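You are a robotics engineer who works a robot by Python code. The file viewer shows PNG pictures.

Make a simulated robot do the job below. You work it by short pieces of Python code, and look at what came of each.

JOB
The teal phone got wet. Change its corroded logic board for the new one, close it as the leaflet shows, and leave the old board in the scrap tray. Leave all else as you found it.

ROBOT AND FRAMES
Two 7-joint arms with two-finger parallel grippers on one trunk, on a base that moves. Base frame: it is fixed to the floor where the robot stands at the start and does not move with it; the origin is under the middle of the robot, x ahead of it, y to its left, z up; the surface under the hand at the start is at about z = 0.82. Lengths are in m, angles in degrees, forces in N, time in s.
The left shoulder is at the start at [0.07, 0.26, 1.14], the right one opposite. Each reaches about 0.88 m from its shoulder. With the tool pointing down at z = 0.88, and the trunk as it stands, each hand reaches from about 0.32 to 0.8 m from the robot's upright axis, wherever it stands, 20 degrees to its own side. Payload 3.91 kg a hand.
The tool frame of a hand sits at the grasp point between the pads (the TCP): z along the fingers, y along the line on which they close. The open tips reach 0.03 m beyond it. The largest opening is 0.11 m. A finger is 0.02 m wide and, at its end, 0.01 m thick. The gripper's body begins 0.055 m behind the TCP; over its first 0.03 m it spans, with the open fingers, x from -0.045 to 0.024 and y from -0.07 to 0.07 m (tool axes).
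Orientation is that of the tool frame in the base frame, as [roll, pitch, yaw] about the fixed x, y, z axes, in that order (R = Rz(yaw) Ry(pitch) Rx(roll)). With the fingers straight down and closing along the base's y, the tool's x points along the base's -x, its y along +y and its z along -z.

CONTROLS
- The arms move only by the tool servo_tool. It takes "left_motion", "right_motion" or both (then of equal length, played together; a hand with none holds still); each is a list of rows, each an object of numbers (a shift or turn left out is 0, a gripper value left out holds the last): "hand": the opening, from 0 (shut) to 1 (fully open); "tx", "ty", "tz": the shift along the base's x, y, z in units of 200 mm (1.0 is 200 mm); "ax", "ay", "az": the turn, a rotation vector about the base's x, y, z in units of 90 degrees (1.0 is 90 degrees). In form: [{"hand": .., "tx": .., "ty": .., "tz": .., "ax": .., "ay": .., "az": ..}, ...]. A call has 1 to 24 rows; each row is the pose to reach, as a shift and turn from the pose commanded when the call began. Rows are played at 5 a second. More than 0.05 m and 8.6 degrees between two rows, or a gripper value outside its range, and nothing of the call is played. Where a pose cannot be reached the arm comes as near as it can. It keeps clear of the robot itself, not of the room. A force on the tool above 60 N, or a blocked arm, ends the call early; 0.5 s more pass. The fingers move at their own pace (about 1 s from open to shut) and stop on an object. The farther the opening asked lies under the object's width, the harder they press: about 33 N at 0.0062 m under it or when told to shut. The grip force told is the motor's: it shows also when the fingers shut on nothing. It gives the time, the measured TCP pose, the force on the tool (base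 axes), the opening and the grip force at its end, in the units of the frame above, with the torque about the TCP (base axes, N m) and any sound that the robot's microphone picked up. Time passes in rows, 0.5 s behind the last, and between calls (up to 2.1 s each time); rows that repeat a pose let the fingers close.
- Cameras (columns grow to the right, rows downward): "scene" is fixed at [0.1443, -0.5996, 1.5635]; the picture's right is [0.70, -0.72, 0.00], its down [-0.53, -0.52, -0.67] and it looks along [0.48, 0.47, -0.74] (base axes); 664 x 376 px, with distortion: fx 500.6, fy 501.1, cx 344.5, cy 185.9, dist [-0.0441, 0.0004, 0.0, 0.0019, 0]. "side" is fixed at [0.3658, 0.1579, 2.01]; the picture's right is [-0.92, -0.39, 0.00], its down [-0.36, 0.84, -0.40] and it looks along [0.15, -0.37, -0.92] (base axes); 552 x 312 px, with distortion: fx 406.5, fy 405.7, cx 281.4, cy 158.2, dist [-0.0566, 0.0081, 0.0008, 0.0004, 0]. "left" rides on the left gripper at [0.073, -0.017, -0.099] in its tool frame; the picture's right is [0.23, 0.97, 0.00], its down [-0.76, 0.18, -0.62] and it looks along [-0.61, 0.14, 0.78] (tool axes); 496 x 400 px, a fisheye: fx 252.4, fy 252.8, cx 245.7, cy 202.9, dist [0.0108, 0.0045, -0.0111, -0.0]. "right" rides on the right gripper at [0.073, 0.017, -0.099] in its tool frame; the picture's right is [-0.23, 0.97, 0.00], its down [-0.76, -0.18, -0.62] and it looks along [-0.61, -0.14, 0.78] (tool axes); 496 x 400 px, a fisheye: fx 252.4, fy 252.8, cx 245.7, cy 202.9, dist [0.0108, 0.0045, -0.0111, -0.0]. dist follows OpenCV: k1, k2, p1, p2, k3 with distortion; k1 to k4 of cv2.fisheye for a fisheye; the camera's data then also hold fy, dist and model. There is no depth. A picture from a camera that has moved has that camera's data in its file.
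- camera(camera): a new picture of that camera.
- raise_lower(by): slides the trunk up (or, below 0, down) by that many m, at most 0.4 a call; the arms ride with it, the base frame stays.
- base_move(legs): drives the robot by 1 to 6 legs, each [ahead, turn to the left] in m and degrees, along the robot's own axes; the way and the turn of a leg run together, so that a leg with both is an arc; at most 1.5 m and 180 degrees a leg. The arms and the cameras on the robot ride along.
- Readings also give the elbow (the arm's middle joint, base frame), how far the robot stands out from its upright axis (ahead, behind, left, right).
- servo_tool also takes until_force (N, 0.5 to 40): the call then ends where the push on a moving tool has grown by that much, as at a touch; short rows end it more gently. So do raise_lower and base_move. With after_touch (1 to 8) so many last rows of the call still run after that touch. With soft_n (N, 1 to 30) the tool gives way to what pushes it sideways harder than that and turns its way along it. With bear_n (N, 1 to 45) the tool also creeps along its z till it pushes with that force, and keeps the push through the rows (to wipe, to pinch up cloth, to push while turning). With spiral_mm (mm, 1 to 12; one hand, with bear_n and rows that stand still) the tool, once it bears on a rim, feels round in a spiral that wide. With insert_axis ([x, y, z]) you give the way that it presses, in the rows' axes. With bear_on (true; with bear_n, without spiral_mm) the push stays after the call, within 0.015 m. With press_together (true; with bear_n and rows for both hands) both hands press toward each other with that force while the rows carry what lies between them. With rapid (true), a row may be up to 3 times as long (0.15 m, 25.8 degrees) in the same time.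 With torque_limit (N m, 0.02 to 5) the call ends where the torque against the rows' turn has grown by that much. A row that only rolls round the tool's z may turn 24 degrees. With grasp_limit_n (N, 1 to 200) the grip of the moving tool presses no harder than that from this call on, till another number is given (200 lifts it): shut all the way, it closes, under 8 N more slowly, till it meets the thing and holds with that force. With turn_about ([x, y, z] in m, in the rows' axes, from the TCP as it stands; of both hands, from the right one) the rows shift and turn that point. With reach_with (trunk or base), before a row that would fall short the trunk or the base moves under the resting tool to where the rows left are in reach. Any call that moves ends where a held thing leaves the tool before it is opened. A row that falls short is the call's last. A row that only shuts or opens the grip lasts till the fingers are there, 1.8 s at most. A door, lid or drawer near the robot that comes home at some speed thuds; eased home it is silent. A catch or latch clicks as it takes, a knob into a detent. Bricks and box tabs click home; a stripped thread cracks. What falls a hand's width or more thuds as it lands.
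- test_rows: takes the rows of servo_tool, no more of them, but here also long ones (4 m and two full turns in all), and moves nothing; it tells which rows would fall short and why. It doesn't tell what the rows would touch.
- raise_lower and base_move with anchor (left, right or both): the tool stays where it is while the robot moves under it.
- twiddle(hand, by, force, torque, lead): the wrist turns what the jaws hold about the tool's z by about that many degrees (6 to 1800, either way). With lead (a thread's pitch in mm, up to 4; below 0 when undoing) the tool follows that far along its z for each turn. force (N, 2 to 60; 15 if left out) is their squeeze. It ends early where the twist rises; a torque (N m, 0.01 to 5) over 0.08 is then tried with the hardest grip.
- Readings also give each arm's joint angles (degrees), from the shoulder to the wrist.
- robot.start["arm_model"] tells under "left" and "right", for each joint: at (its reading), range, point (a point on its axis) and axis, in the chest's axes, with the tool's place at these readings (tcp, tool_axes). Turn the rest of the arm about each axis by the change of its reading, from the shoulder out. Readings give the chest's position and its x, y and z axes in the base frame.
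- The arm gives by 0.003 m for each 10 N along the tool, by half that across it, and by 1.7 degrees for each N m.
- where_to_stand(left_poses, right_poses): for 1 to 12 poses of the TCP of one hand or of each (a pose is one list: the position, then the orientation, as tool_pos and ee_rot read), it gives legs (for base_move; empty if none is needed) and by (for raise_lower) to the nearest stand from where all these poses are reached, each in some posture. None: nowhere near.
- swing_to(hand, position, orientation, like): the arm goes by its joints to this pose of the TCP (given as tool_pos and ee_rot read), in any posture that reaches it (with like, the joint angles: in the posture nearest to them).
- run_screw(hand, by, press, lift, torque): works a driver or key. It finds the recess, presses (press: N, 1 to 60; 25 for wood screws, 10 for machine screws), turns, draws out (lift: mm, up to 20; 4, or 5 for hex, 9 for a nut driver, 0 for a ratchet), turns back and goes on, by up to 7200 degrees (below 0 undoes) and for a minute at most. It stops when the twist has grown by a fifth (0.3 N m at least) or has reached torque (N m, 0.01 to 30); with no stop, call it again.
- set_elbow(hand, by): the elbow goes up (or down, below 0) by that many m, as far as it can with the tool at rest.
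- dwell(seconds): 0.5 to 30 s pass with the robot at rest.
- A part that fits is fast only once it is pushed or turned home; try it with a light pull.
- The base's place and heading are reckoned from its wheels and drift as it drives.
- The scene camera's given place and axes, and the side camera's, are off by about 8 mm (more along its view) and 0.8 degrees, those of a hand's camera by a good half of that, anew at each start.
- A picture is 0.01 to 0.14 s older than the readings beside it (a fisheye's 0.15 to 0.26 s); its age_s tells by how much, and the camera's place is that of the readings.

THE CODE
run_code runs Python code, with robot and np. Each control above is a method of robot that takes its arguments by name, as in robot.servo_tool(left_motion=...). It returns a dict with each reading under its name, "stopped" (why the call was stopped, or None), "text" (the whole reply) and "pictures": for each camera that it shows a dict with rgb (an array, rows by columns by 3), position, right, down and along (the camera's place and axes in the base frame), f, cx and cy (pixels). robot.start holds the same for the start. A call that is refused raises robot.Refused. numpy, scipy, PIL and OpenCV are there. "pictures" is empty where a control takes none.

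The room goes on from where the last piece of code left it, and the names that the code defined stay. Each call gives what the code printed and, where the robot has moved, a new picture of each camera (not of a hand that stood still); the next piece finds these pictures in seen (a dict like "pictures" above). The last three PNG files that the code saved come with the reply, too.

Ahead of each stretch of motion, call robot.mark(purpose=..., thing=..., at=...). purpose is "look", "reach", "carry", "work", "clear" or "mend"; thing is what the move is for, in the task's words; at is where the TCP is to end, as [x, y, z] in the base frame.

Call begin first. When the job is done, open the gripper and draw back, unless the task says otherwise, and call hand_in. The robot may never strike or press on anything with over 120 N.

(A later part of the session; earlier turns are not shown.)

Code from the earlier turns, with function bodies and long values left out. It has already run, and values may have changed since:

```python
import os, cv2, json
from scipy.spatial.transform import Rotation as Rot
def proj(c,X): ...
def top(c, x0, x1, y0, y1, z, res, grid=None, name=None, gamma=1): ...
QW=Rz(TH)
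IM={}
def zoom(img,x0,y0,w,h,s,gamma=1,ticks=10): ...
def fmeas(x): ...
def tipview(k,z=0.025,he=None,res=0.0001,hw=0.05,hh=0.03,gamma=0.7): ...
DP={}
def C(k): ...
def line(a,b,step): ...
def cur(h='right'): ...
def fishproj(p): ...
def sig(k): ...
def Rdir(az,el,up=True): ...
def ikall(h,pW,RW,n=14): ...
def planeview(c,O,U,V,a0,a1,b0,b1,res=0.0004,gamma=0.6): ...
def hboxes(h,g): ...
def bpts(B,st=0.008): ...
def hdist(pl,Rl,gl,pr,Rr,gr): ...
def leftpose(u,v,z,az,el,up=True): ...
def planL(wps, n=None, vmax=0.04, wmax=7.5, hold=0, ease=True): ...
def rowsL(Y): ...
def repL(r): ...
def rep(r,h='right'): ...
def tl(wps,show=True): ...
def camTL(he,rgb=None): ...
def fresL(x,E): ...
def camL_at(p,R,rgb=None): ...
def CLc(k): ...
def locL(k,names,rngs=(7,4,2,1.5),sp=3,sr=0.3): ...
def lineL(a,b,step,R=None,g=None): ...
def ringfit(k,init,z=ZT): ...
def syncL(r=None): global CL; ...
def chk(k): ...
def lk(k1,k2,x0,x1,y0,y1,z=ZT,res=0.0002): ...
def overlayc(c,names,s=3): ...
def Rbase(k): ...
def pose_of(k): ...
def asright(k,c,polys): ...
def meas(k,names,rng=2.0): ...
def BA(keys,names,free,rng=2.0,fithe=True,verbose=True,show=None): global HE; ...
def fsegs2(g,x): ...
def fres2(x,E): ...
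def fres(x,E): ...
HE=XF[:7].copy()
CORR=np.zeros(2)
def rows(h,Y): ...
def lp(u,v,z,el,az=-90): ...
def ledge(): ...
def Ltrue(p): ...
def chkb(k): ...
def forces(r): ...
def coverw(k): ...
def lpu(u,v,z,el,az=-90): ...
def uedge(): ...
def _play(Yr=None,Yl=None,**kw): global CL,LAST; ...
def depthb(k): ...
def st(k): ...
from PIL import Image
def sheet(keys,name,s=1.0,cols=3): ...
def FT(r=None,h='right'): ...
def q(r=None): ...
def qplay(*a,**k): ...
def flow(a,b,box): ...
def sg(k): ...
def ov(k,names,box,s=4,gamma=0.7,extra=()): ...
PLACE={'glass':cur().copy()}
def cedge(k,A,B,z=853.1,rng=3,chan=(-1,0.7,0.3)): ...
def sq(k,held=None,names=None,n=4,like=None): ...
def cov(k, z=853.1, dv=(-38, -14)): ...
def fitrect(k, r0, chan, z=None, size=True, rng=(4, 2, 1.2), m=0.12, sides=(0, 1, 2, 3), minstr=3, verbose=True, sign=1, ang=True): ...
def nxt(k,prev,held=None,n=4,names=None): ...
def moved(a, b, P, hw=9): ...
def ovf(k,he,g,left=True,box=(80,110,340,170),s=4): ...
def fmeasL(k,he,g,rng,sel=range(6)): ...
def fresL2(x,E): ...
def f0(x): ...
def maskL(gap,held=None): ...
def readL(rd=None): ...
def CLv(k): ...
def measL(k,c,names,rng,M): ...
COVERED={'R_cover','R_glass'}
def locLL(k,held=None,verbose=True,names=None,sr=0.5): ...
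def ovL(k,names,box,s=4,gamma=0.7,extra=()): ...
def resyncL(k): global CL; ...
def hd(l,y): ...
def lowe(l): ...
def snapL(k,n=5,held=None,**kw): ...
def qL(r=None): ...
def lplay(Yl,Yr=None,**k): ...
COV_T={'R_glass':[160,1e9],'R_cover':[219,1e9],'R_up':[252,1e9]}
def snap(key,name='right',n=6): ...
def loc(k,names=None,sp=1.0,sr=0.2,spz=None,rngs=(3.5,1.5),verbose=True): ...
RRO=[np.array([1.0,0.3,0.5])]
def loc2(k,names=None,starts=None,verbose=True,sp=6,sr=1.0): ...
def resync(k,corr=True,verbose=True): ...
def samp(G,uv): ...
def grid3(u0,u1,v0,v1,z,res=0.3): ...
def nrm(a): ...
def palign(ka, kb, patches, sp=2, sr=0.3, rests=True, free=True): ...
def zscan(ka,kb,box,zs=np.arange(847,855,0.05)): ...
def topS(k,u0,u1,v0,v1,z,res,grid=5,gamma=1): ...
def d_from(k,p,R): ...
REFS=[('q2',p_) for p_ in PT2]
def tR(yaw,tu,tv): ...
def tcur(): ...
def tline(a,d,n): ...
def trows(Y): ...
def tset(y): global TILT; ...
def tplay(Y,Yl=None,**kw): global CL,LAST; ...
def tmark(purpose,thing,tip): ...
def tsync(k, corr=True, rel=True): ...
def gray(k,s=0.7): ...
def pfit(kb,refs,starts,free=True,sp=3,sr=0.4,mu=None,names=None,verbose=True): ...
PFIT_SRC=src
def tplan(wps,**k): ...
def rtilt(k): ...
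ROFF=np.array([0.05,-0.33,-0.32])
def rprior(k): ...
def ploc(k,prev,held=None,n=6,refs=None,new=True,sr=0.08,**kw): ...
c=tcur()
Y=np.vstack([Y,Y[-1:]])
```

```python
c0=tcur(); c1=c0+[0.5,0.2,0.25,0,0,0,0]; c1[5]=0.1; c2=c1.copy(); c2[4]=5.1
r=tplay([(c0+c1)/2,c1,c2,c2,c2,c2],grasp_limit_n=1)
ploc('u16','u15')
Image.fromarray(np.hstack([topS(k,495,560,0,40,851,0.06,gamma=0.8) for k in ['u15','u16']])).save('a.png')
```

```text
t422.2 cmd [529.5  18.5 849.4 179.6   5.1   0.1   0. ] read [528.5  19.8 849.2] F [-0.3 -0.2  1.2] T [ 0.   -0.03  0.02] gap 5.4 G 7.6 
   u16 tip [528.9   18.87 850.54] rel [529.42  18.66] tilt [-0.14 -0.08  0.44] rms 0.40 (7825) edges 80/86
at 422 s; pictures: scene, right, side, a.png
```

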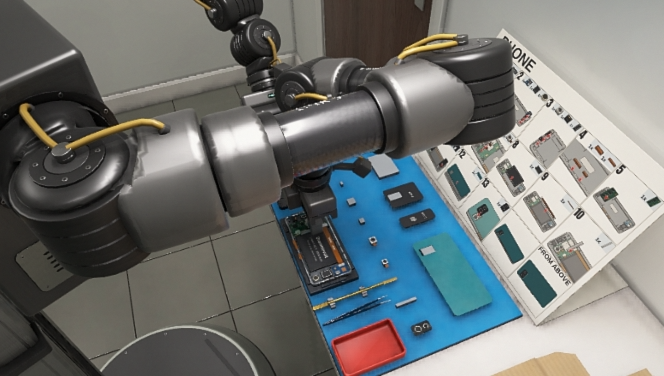

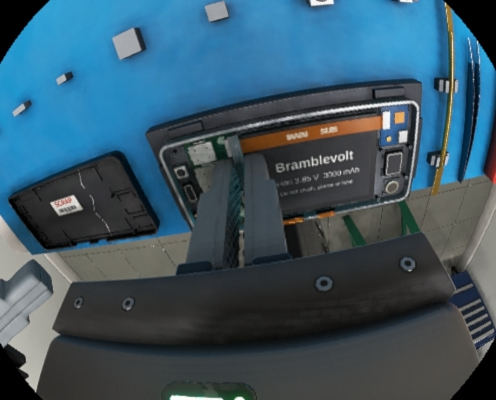

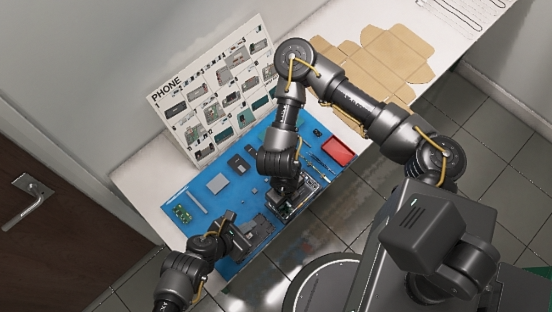

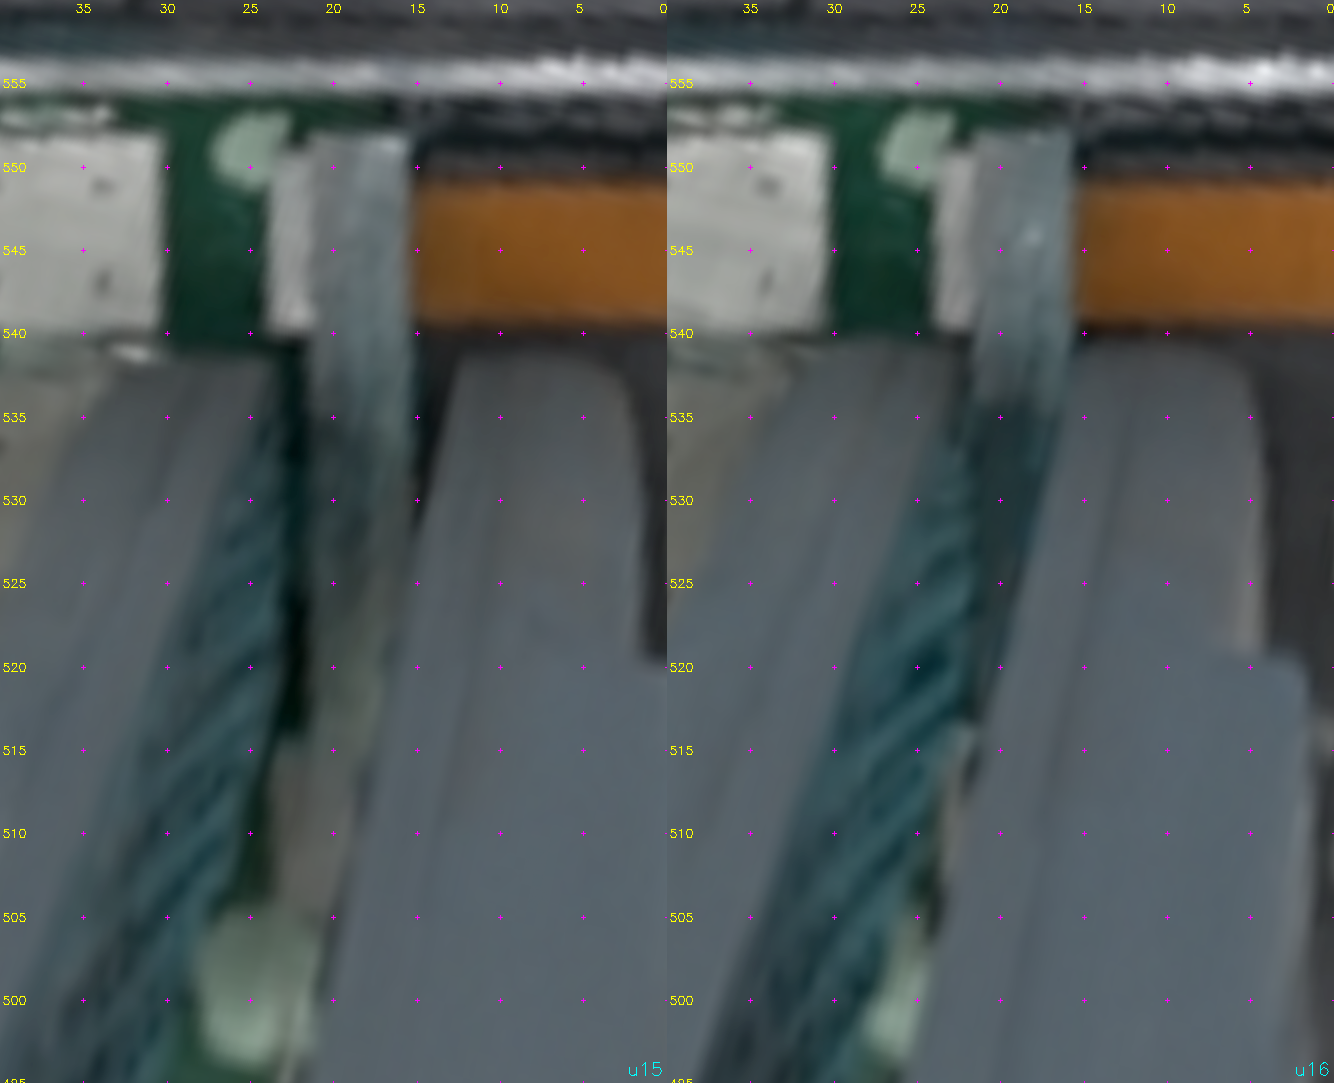

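```python
tmark('carry','connector bracket',[617.8,-168.4,841])
c0=tcur()
r=tplay(np.vstack([tline(c0,[0,0,3],3),tline(c0+[0,0,3,0,0,0,0],[0,0,8],3)]))
HBK=(-0.029,0.025,-0.004,0.004)
ploc('u17','u16',held=HBK)
Image.fromarray(np.hstack([tipview(k,z=0.0245,he=HE,res=0.00006,hw=0.02,hh=0.035) for k in ['u16','u17']])).save('a.png')
snapL('l43'); Image.fromarray(zoom(IM['l43']['rgb'],210,20,100,100,9,gamma=0.8)).save('b.png')
```

```text
t423.7 cmd [529.5  18.5 860.4 179.6   5.1   0.1   0. ] read [527.2  19.2 858.9] F [-0.2  0.6  0.9] T [-0.04  0.04  0.  ] gap 5.4 G 7.0 
   u17 tip [529.12  18.45 858.66] rel [529.59  18.23] tilt [-0.09 -0.07  0.39] rms 0.39 (7852) edges 81/89
   l43 lower [527.14 149.33 905.28] upper [527.14 135.91 919.02] el 44.33 az 90.23 roll -0.20 d [ 0.26 -0.42  7.5   0.23  0.29  0.13] sd [0.19 0.45 0.51] score 110/201
at 424 s; pictures: scene, right, side, a.png, b.png
```

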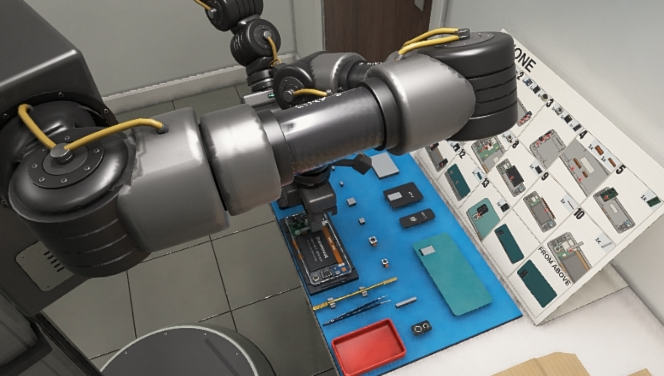

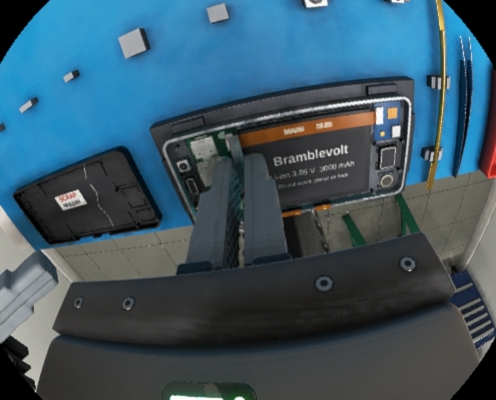

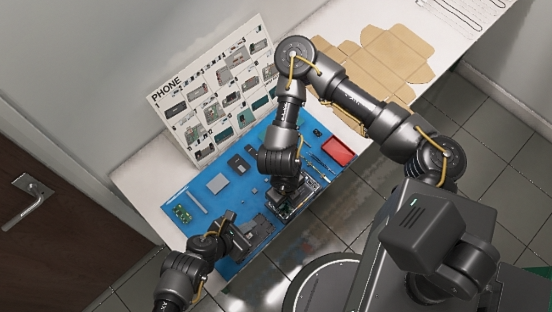

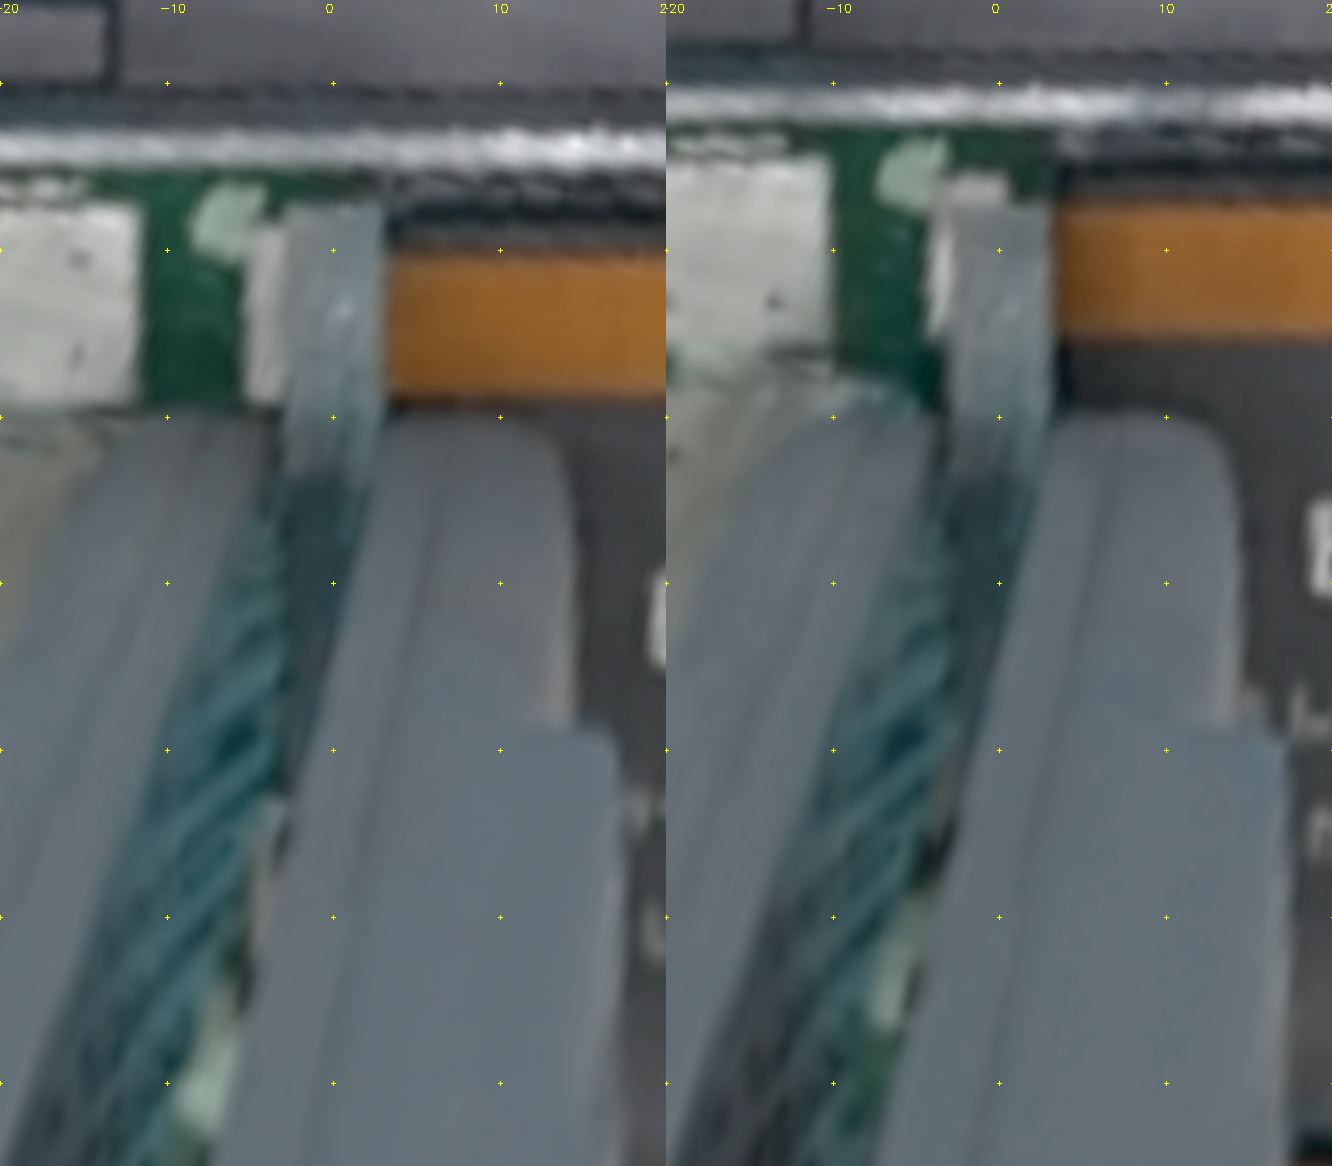

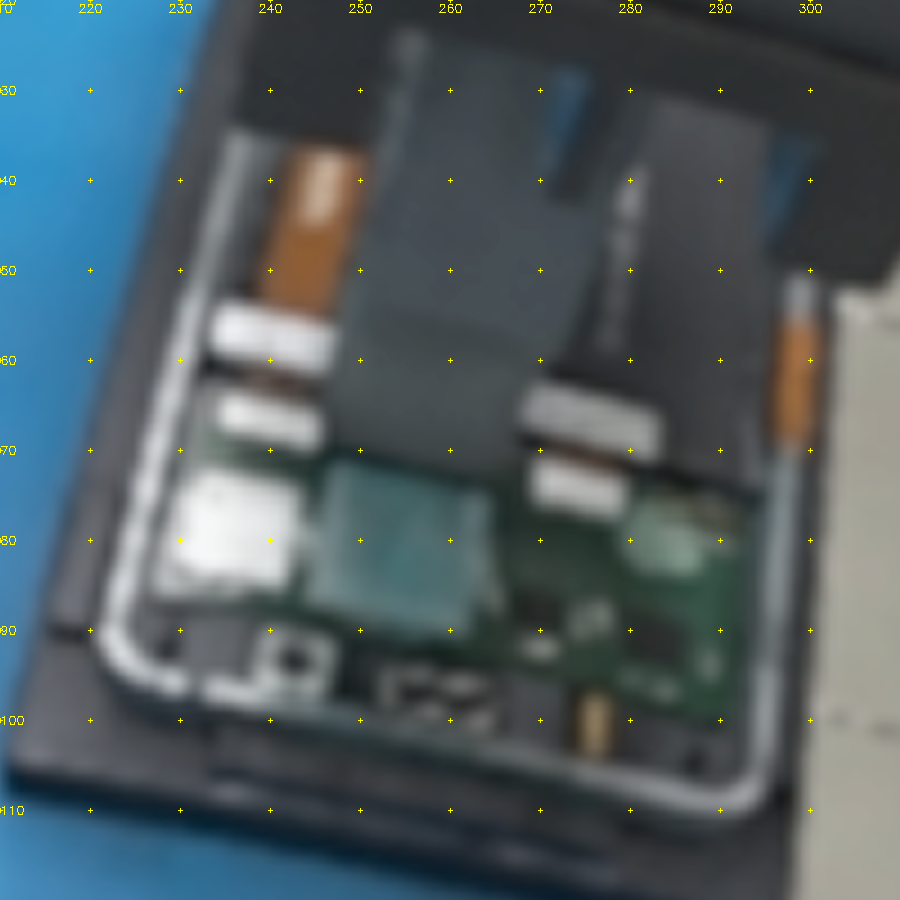

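```python
Y=tplan([(545,-10,866),(611,-158,858),(618.3,-168.4,847,180,5.1,0,0)],vmax=30,hold=2)
r=tplay(Y)
ploc('u18','t13',held=HBK)
Image.fromarray(ov('u18',['R_brk'],(150,60,200,160),s=6)).save('a.png')
```

```text
t426.1 cmd [ 618.3 -168.4  847.   180.     5.1    0.     0. ] read [ 616.6 -167.4  845.6] F [ 0.6 -0.4 -0.6] T [ 0.01 -0.01 -0.03] gap 5.4 G 8.0 
   u18 tip [ 618.33 -167.43  844.93] rel [ 618.33 -167.43] tilt [ 0.02 -0.07  0.28] rms 0.00 (0) edges 28/30
at 426 s; pictures: scene, right, side, a.png
```

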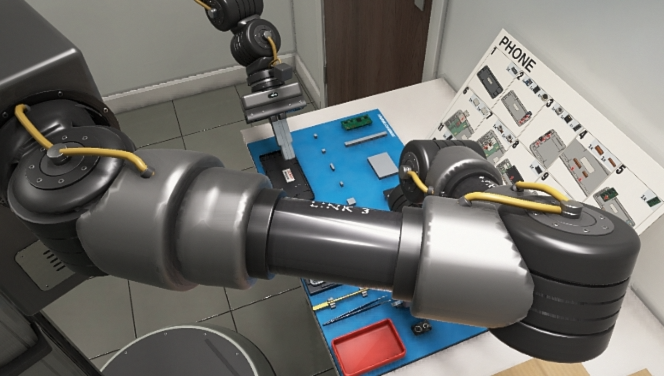

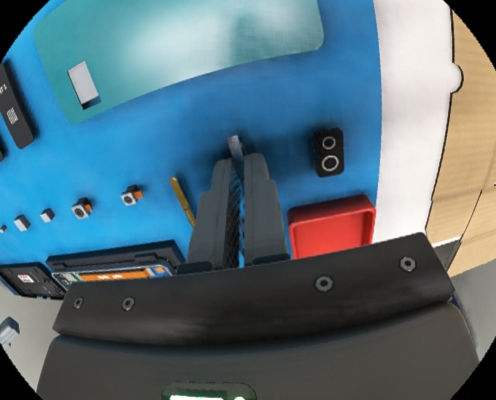

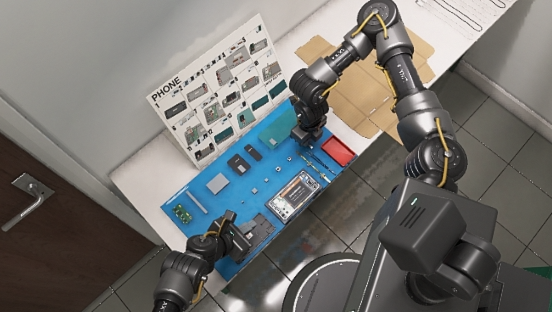

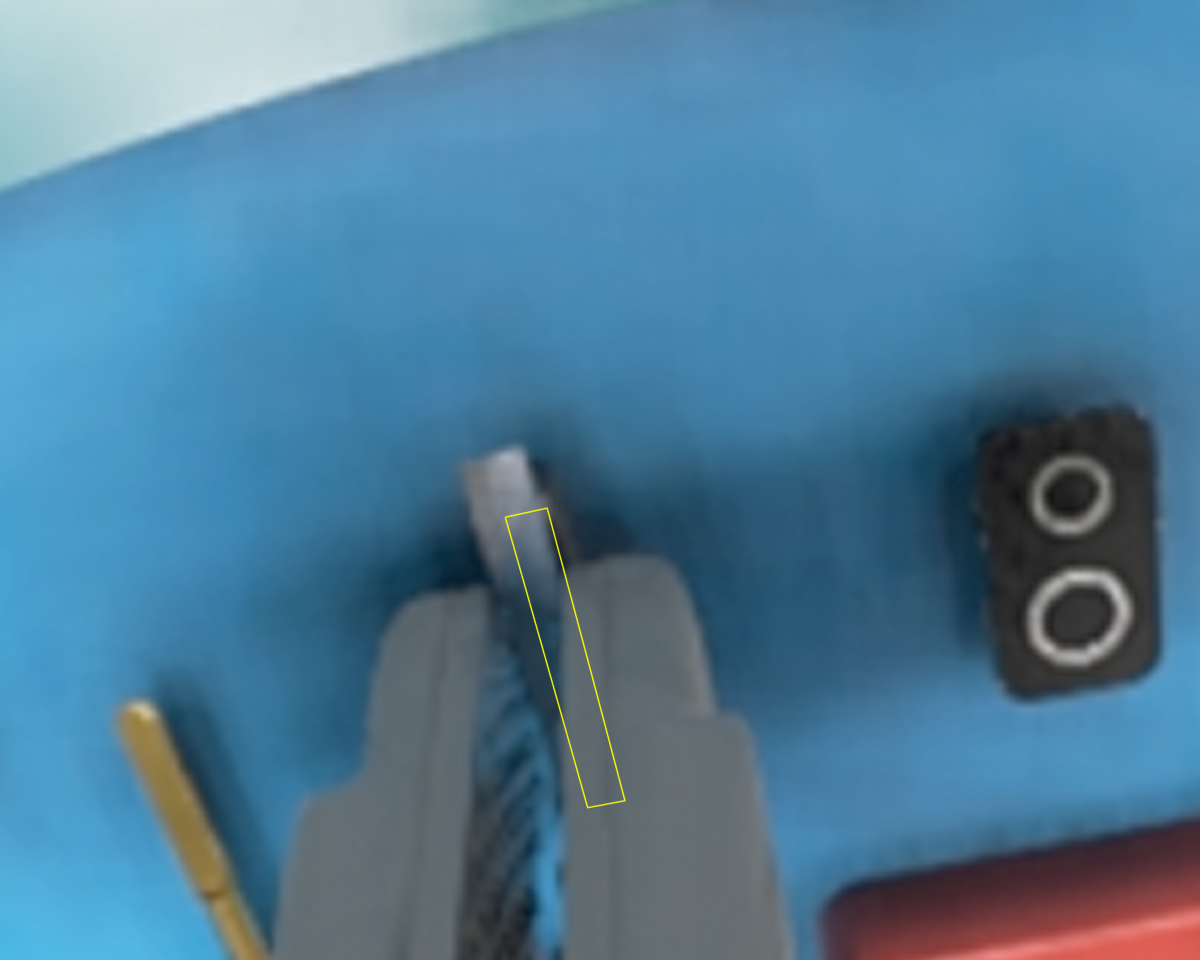

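```python
PFIT_SRC=PFIT_SRC.replace("for ka,p_ in refs:","for ka,p_,*st_ in refs:").replace("P=P[ok]; PP.append(P); Ta.append(nrm(samp(gray(ka,sig),proj(C(ka),P+np.r_[SH.get(ka,np.zeros(2)),0]/1000))))",
 "P=P[ok]; w_=0. if st_ else 1.; PP.append(np.c_[P,np.full(len(P),w_)]); Ta.append(nrm(samp(gray(ka,sig),proj(C(ka),P+w_*np.r_[SH.get(ka,np.zeros(2)),0]/1000))))").replace("proj(c,P+[d[6]/1000,d[7]/1000,0])","proj(c,P[:,:3]+P[:,3:]*[d[6]/1000,d[7]/1000,0])").replace("d[6:]/(0.6 if free and E else 0.01)","d[6:]/(0.6 if free and (E or any(P[0,3]==0 for P in PP)) else 0.01)")
exec(PFIT_SRC)
def zscan2(ka,kb,box,zs):
    Ga,Gb=gray(ka),gray(kb); sc=[]
    for z in zs:
        P,_=grid3(*box,z,0.3); sc.append((nrm(samp(Ga,proj(C(ka),P)))*nrm(samp(Gb,proj(C(kb),P)))).mean())
    i=np.argmax(sc); return float(round(zs[i],2)),float(round(sc[i],2))
for k,pv in [('t13','t12'),('t14','t13'),('t22','t13'),('t23','t22'),('t24','t23')]: ploc(k,pv,new=False,refs=[])
zs=np.arange(839,848,0.1)
print('glass',[zscan2(a,b,(603,628,-226,-212),zs) for a,b in [('t14','t23'),('t14','n7'),('t23','n7'),('t14','p22')]])
print('low',[zscan2(a,b,(700,735,-31,-15),zs) for a,b in [('t14','t23'),('t14','q2'),('t23','q2')]])
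print('up',[zscan2(a,b,(715,740,22,40),zs) for a,b in [('t14','t23'),('t14','q2'),('t23','q2'),('t23','p22')]])
Image.fromarray(np.hstack([top(C(k),0.58,0.76,-0.24,0.07,0.843,0.0004,grid=0.02,gamma=0.7) for k in ['t14','t23']])).save('a.png')
```

```text
t13 tip [617.11 -89.51 849.33] rel [617.11 -89.51] tilt [ 0.22 -0.39  0.46] rms 0.00 (0) edges 100/122
   t14 tip [618.84 -88.22 843.44] rel [618.84 -88.22] tilt [ 0.18 -0.39  0.52] rms 0.00 (0) edges 105/127
   t22 tip [615.88 -37.15 848.4 ] rel [615.88 -37.15] tilt [ 0.15 -0.14  0.33] rms 0.00 (0) edges 131/150
   t23 tip [619.07 -38.47 844.1 ] rel [619.07 -38.47] tilt [ 0.16 -0.09  0.3 ] rms 0.00 (0) edges 130/148
   t24 tip [617.17 -39.88 851.31] rel [617.17 -39.88] tilt [ 0.14 -0.12  0.27] rms 0.00 (0) edges 130/150
glass [(842.3, 0.9399999976158142), (847.9, 0.6899999976158142), (846.5, 0.7300000190734863), (846.1, 0.0)]
low [(842.1, 0.8500000238418579), (841.7, 0.6800000071525574), (841.3, 0.6399999856948853)]
up [(841.5, 0.949999988079071), (842.2, 0.9100000262260437), (842.0, 0.8799999952316284), (839.4, 0.9700000286102295)]
at 426 s; pictures: a.png
```

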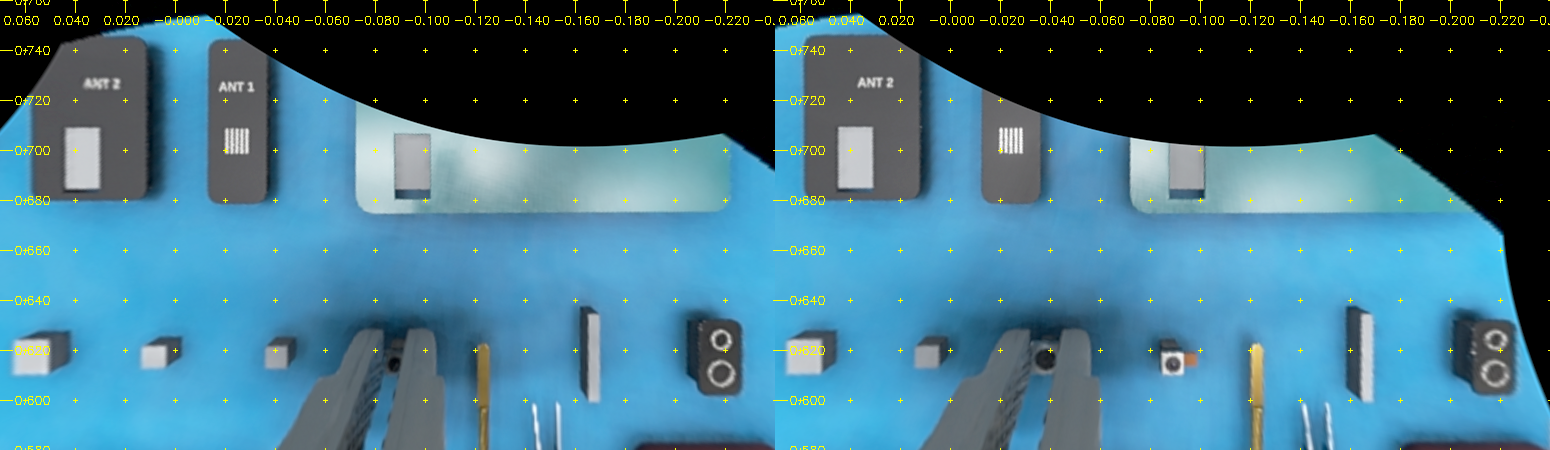

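```python
SREF=[('t14',(603,630,-228,-213,842.8),1),('t23',(696,712,-33,-17,842.1),1),('t23',(722,732,18,36,842.1),1),('t14',(720,731,-34,-15,842.1),1),('t24',(610,621,-94,-83,844.7),1),('t14',(682,708,-105,-85,842.2),1)]
ploc('u18','t13',new=False,refs=SREF)
print(zscan2('t14','u18',(603,628,-226,-212),zs))
Image.fromarray(ov('u18',['R_brk'],(200,110,80,70),s=14,gamma=0.6)).save('a.png')
```

```text
u18 tip [ 617.47 -167.23  844.51] rel [ 617.47 -167.23] tilt [ 0.12 -0.18 -0.03] rms 0.81 (8144) edges 24/30
(842.7, 0.8700000047683716)
at 426 s; pictures: a.png
```

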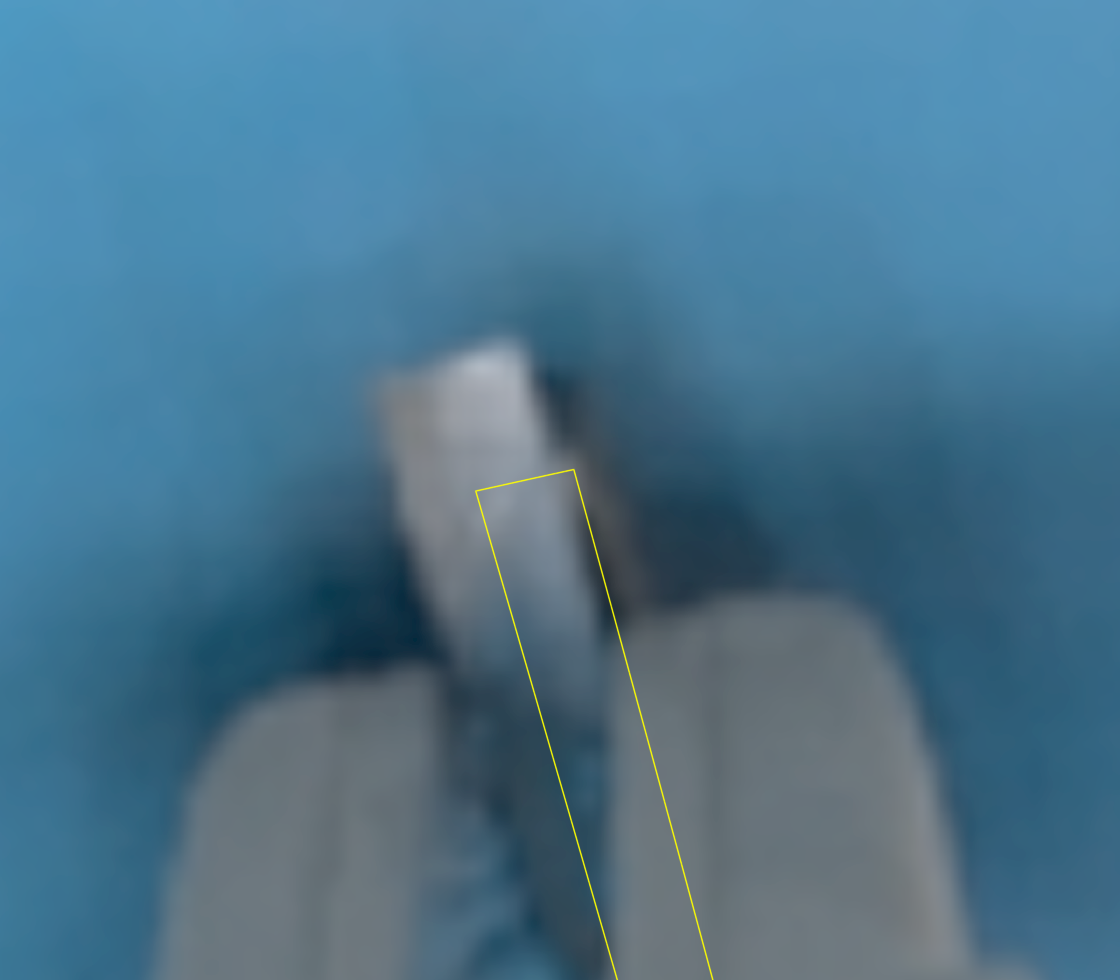

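```python
SREF=SREF[:5]
tsync('u18',corr=False,rel=False); c=tcur(); c[2]+=0.8; tset(c)
Y=tplan([(617.8,-168.3,843.0,180,5.1,0,1.0)],n=3); Y=np.vstack([Y,tline(Y[-1],[0,0,-3.0],8)])
r=tplay(Y,until_force=1.5)
ploc('u19','u18',refs=SREF,held=HBK)
Image.fromarray(ov('u19',['R_brk'],(200,110,80,70),s=14,gamma=0.6)).save('a.png')
```

```text
sync [-0.83  1.17 -2.49] corr [0. 0.]
t428.7 cmd [ 617.8 -168.3  840.   180.     5.1    0.     1. ] read [ 618.8 -169.9  842. ] F [ 0.4 -1.1 -0.8] T [-0.03 -0.01 -0.01] gap 5.4 G 7.9 
   u19 tip [ 617.8  -168.26  840.57] rel [ 617.8  -168.26] tilt [-0.   -0.56  0.19] rms 0.46 (4351) edges 27/29
at 429 s; pictures: scene, right, side, a.png
```

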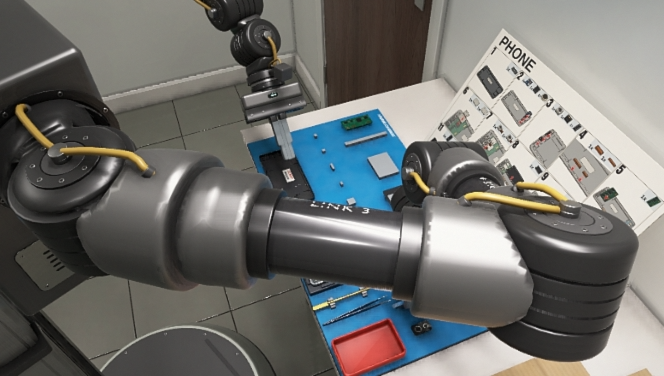

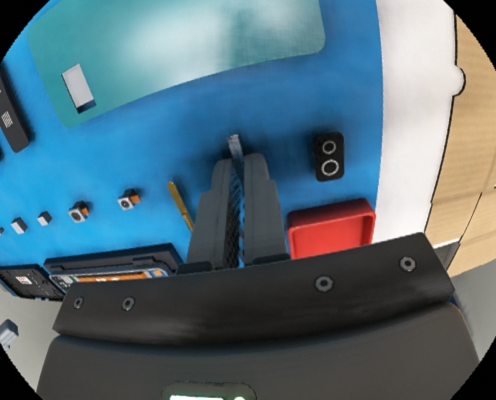

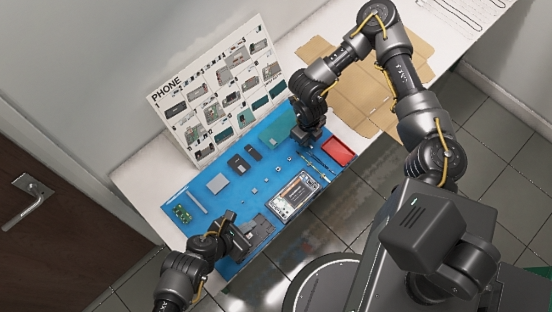

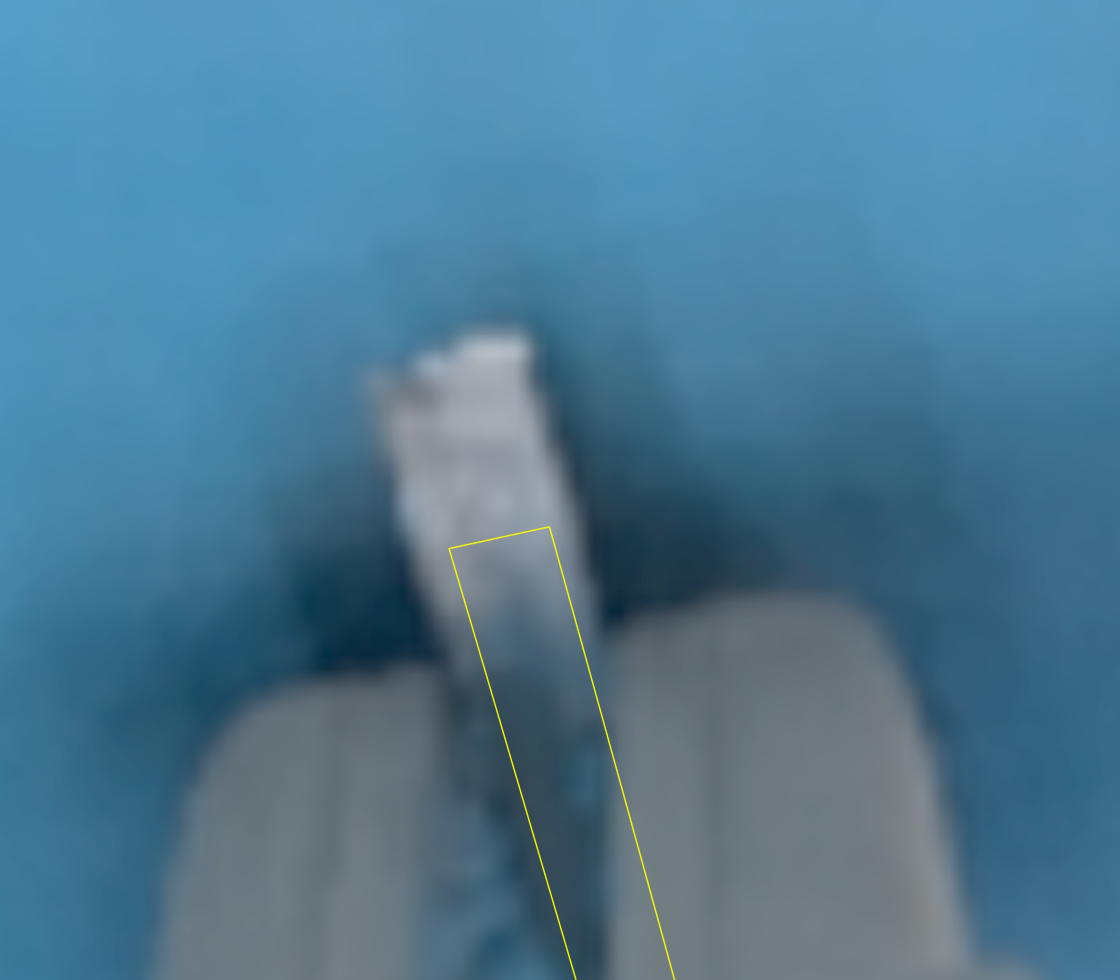

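```python
c0=tcur(); c1=c0+[0,0,-0.7,0,0,0,0]
r=tplay([c1,c1]); 
ploc('u20','u19',refs=SREF,held=HBK)
if FT(r)[0][2]>0.3 or True:
    tmark('clear','connector bracket',[618,-168,850])
    c2=c1.copy(); c2[4]=11
    r=tplay([c2,c2,c2+[0,0,3,0,0,0,0],c2+[0,0,9,0,0,0,0]],grasp_limit_n=200)
    COV_T['R_brk']=[427,1e9]; COVERED.add('R_brk')
    ploc('u21','u20',refs=SREF)
    Image.fromarray(top(C('u21'),0.58,0.65,-0.19,-0.145,0.8417,0.00007,grid=0.005,gamma=0.7)).save('a.png')
```

```text
t429.2 cmd [ 617.8 -168.3  839.3  180.     5.1    0.     1. ] read [ 618.7 -169.9  842. ] F [ 0.5 -0.2  0.4] T [-0.03 -0.01  0.  ] gap 5.4 G 7.7 
   u20 tip [ 617.01 -168.09  840.39] rel [ 617.01 -168.09] tilt [-0.03 -0.59  0.2 ] rms 0.47 (4273) edges 27/29
t430.6 cmd [ 617.8 -168.3  848.3  180.    11.     0.     1. ] read [ 617.4 -169.   849.9] F [-0.1 -0.2 -0.2] T [-0.02 -0.01  0.01] gap 11.4 G 0.1 
   u21 tip [ 616.84 -168.21  847.11] rel [ 616.84 -168.21] tilt [-0.02 -0.61  0.16] rms 0.45 (4900) edges 28/30
at 431 s; pictures: scene, right, side, a.png
```

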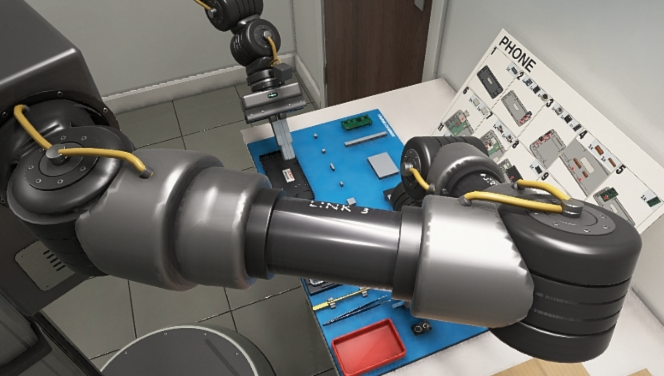

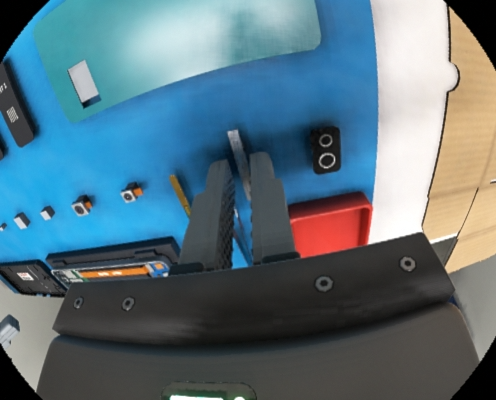

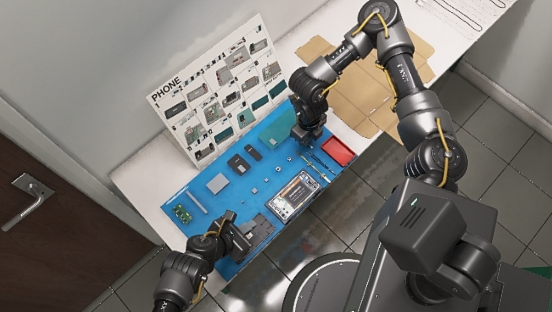

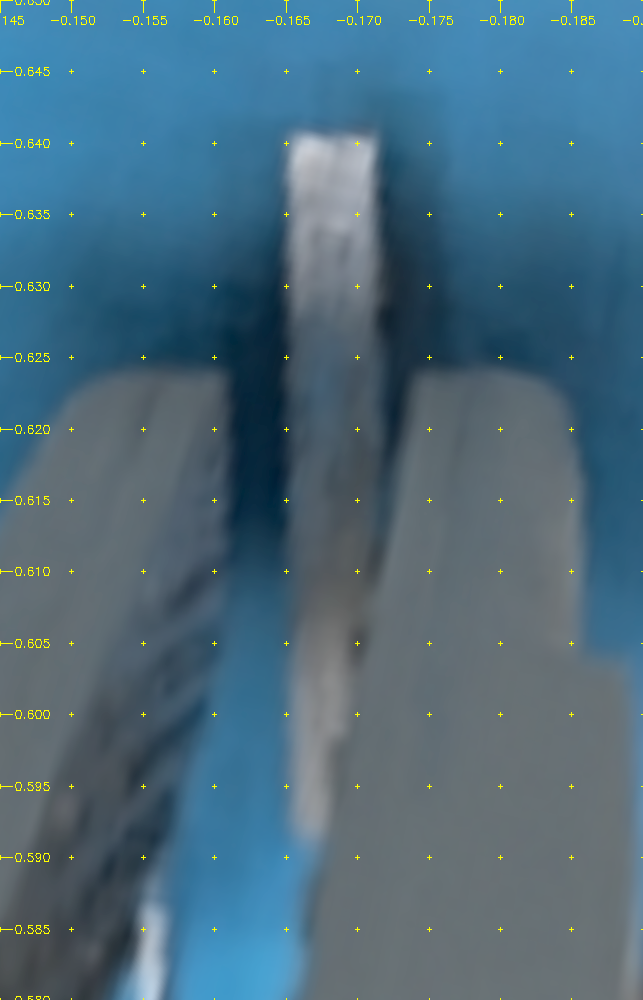

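```python
PLACE['brk']=dict(c=(615.8,-168.3),tipz=840.4)
for k,pv in [('t0','s6'),('t19','t0'),('t21','t20'),('t16','t9'),('t12','t11')]: ploc(k,pv,new=False)
ks=['q1','q4','t0','u17']
ims=[topS(k,482,560,-93,-52,849,0.08,gamma=0.75) for k in ks]
Image.fromarray(np.hstack(ims)).save('a.png')
for k in ks: print(k,(C(k)['position']*1000).round(1))
```

```text
t0 tip [498.2   38.98 856.6 ] rel [497.59  38.66] tilt [0.56 0.04 0.43] rms 0.41 (8730) edges 8/8
   t19 tip [499.1   38.8  853.45] rel [498.65  38.59] tilt [0.01 0.08 0.61] rms 0.42 (8730) edges 2/2
   t21 tip [499.09  38.47 862.73] rel [498.81  38.2 ] tilt [0.04 0.06 0.57] rms 0.44 (8730) edges 14/16
   t16 tip [518.36  32.59 855.87] rel [518.68  32.22] tilt [0.08 0.11 0.22] rms 0.41 (8730) edges 38/41
   t12 tip [515.69  40.06 861.56] rel [515.84  39.84] tilt [ 0.15 -0.42  0.57] rms 0.39 (8730) edges 40/44
q1 [519.4 -69.5 976.5]
q4 [520.  -58.6 975.4]
t0 [570.4  19.  980.4]
u17 [600.9  -0.9 982.8]
at 431 s; pictures: none, as the robot has not moved
```

View a.png

```text
The path a.png is not an absolute path, it should start with `/`. Maybe you meant /a.png?
```

```python
print(os.getcwd())
Image.fromarray(np.hstack(ims)).save('d.png')
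```

```text
/workdir/runs/start0
at 431 s; pictures: none, as the robot has not moved
```

View /workdir/runs/start0/d.png

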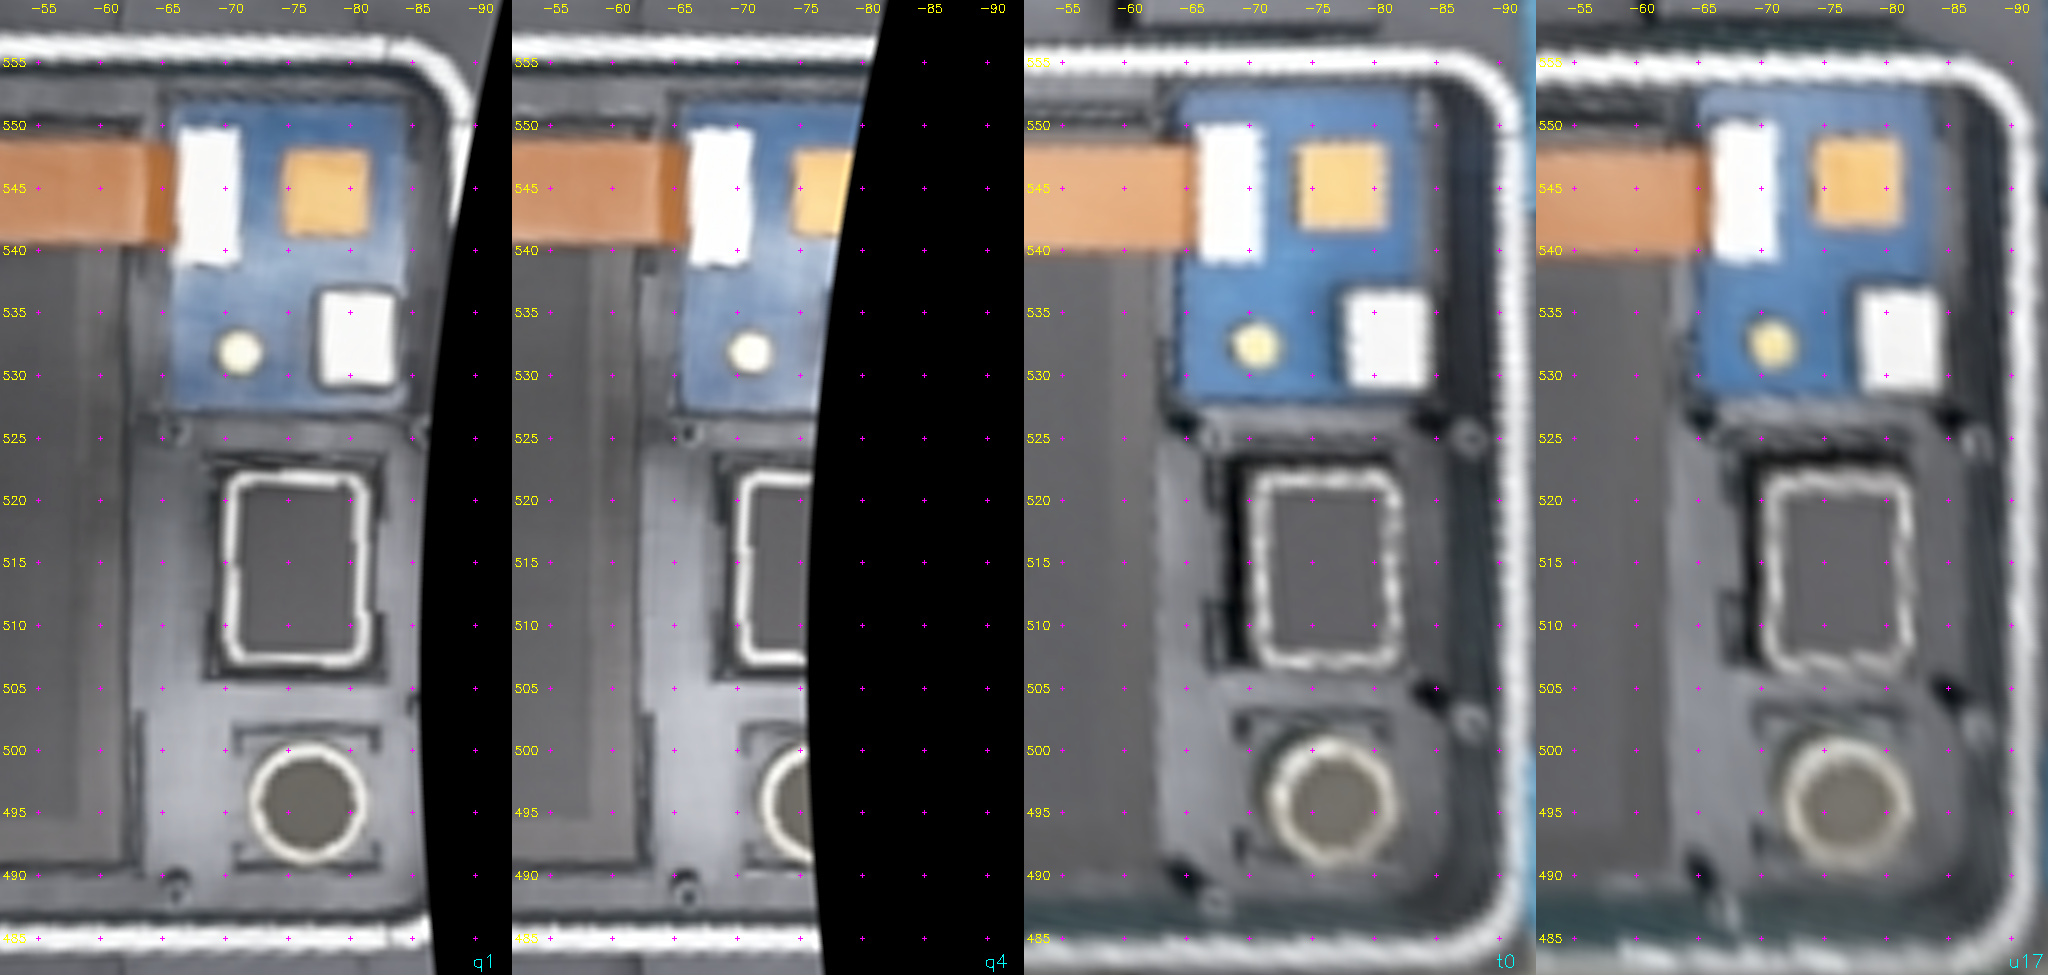

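```python
print([ (f,os.path.getsize(f),os.path.getmtime(f)) for f in ['a.png','b.png','d.png']], np.hstack(ims).shape)
Image.fromarray(np.hstack(ims[:2])).save('a.png'); Image.fromarray(np.hstack(ims[2:])).save('b.png')
```

```text
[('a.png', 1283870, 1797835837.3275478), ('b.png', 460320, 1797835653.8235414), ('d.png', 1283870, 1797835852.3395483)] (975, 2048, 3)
at 431 s; pictures: a.png, b.png
```

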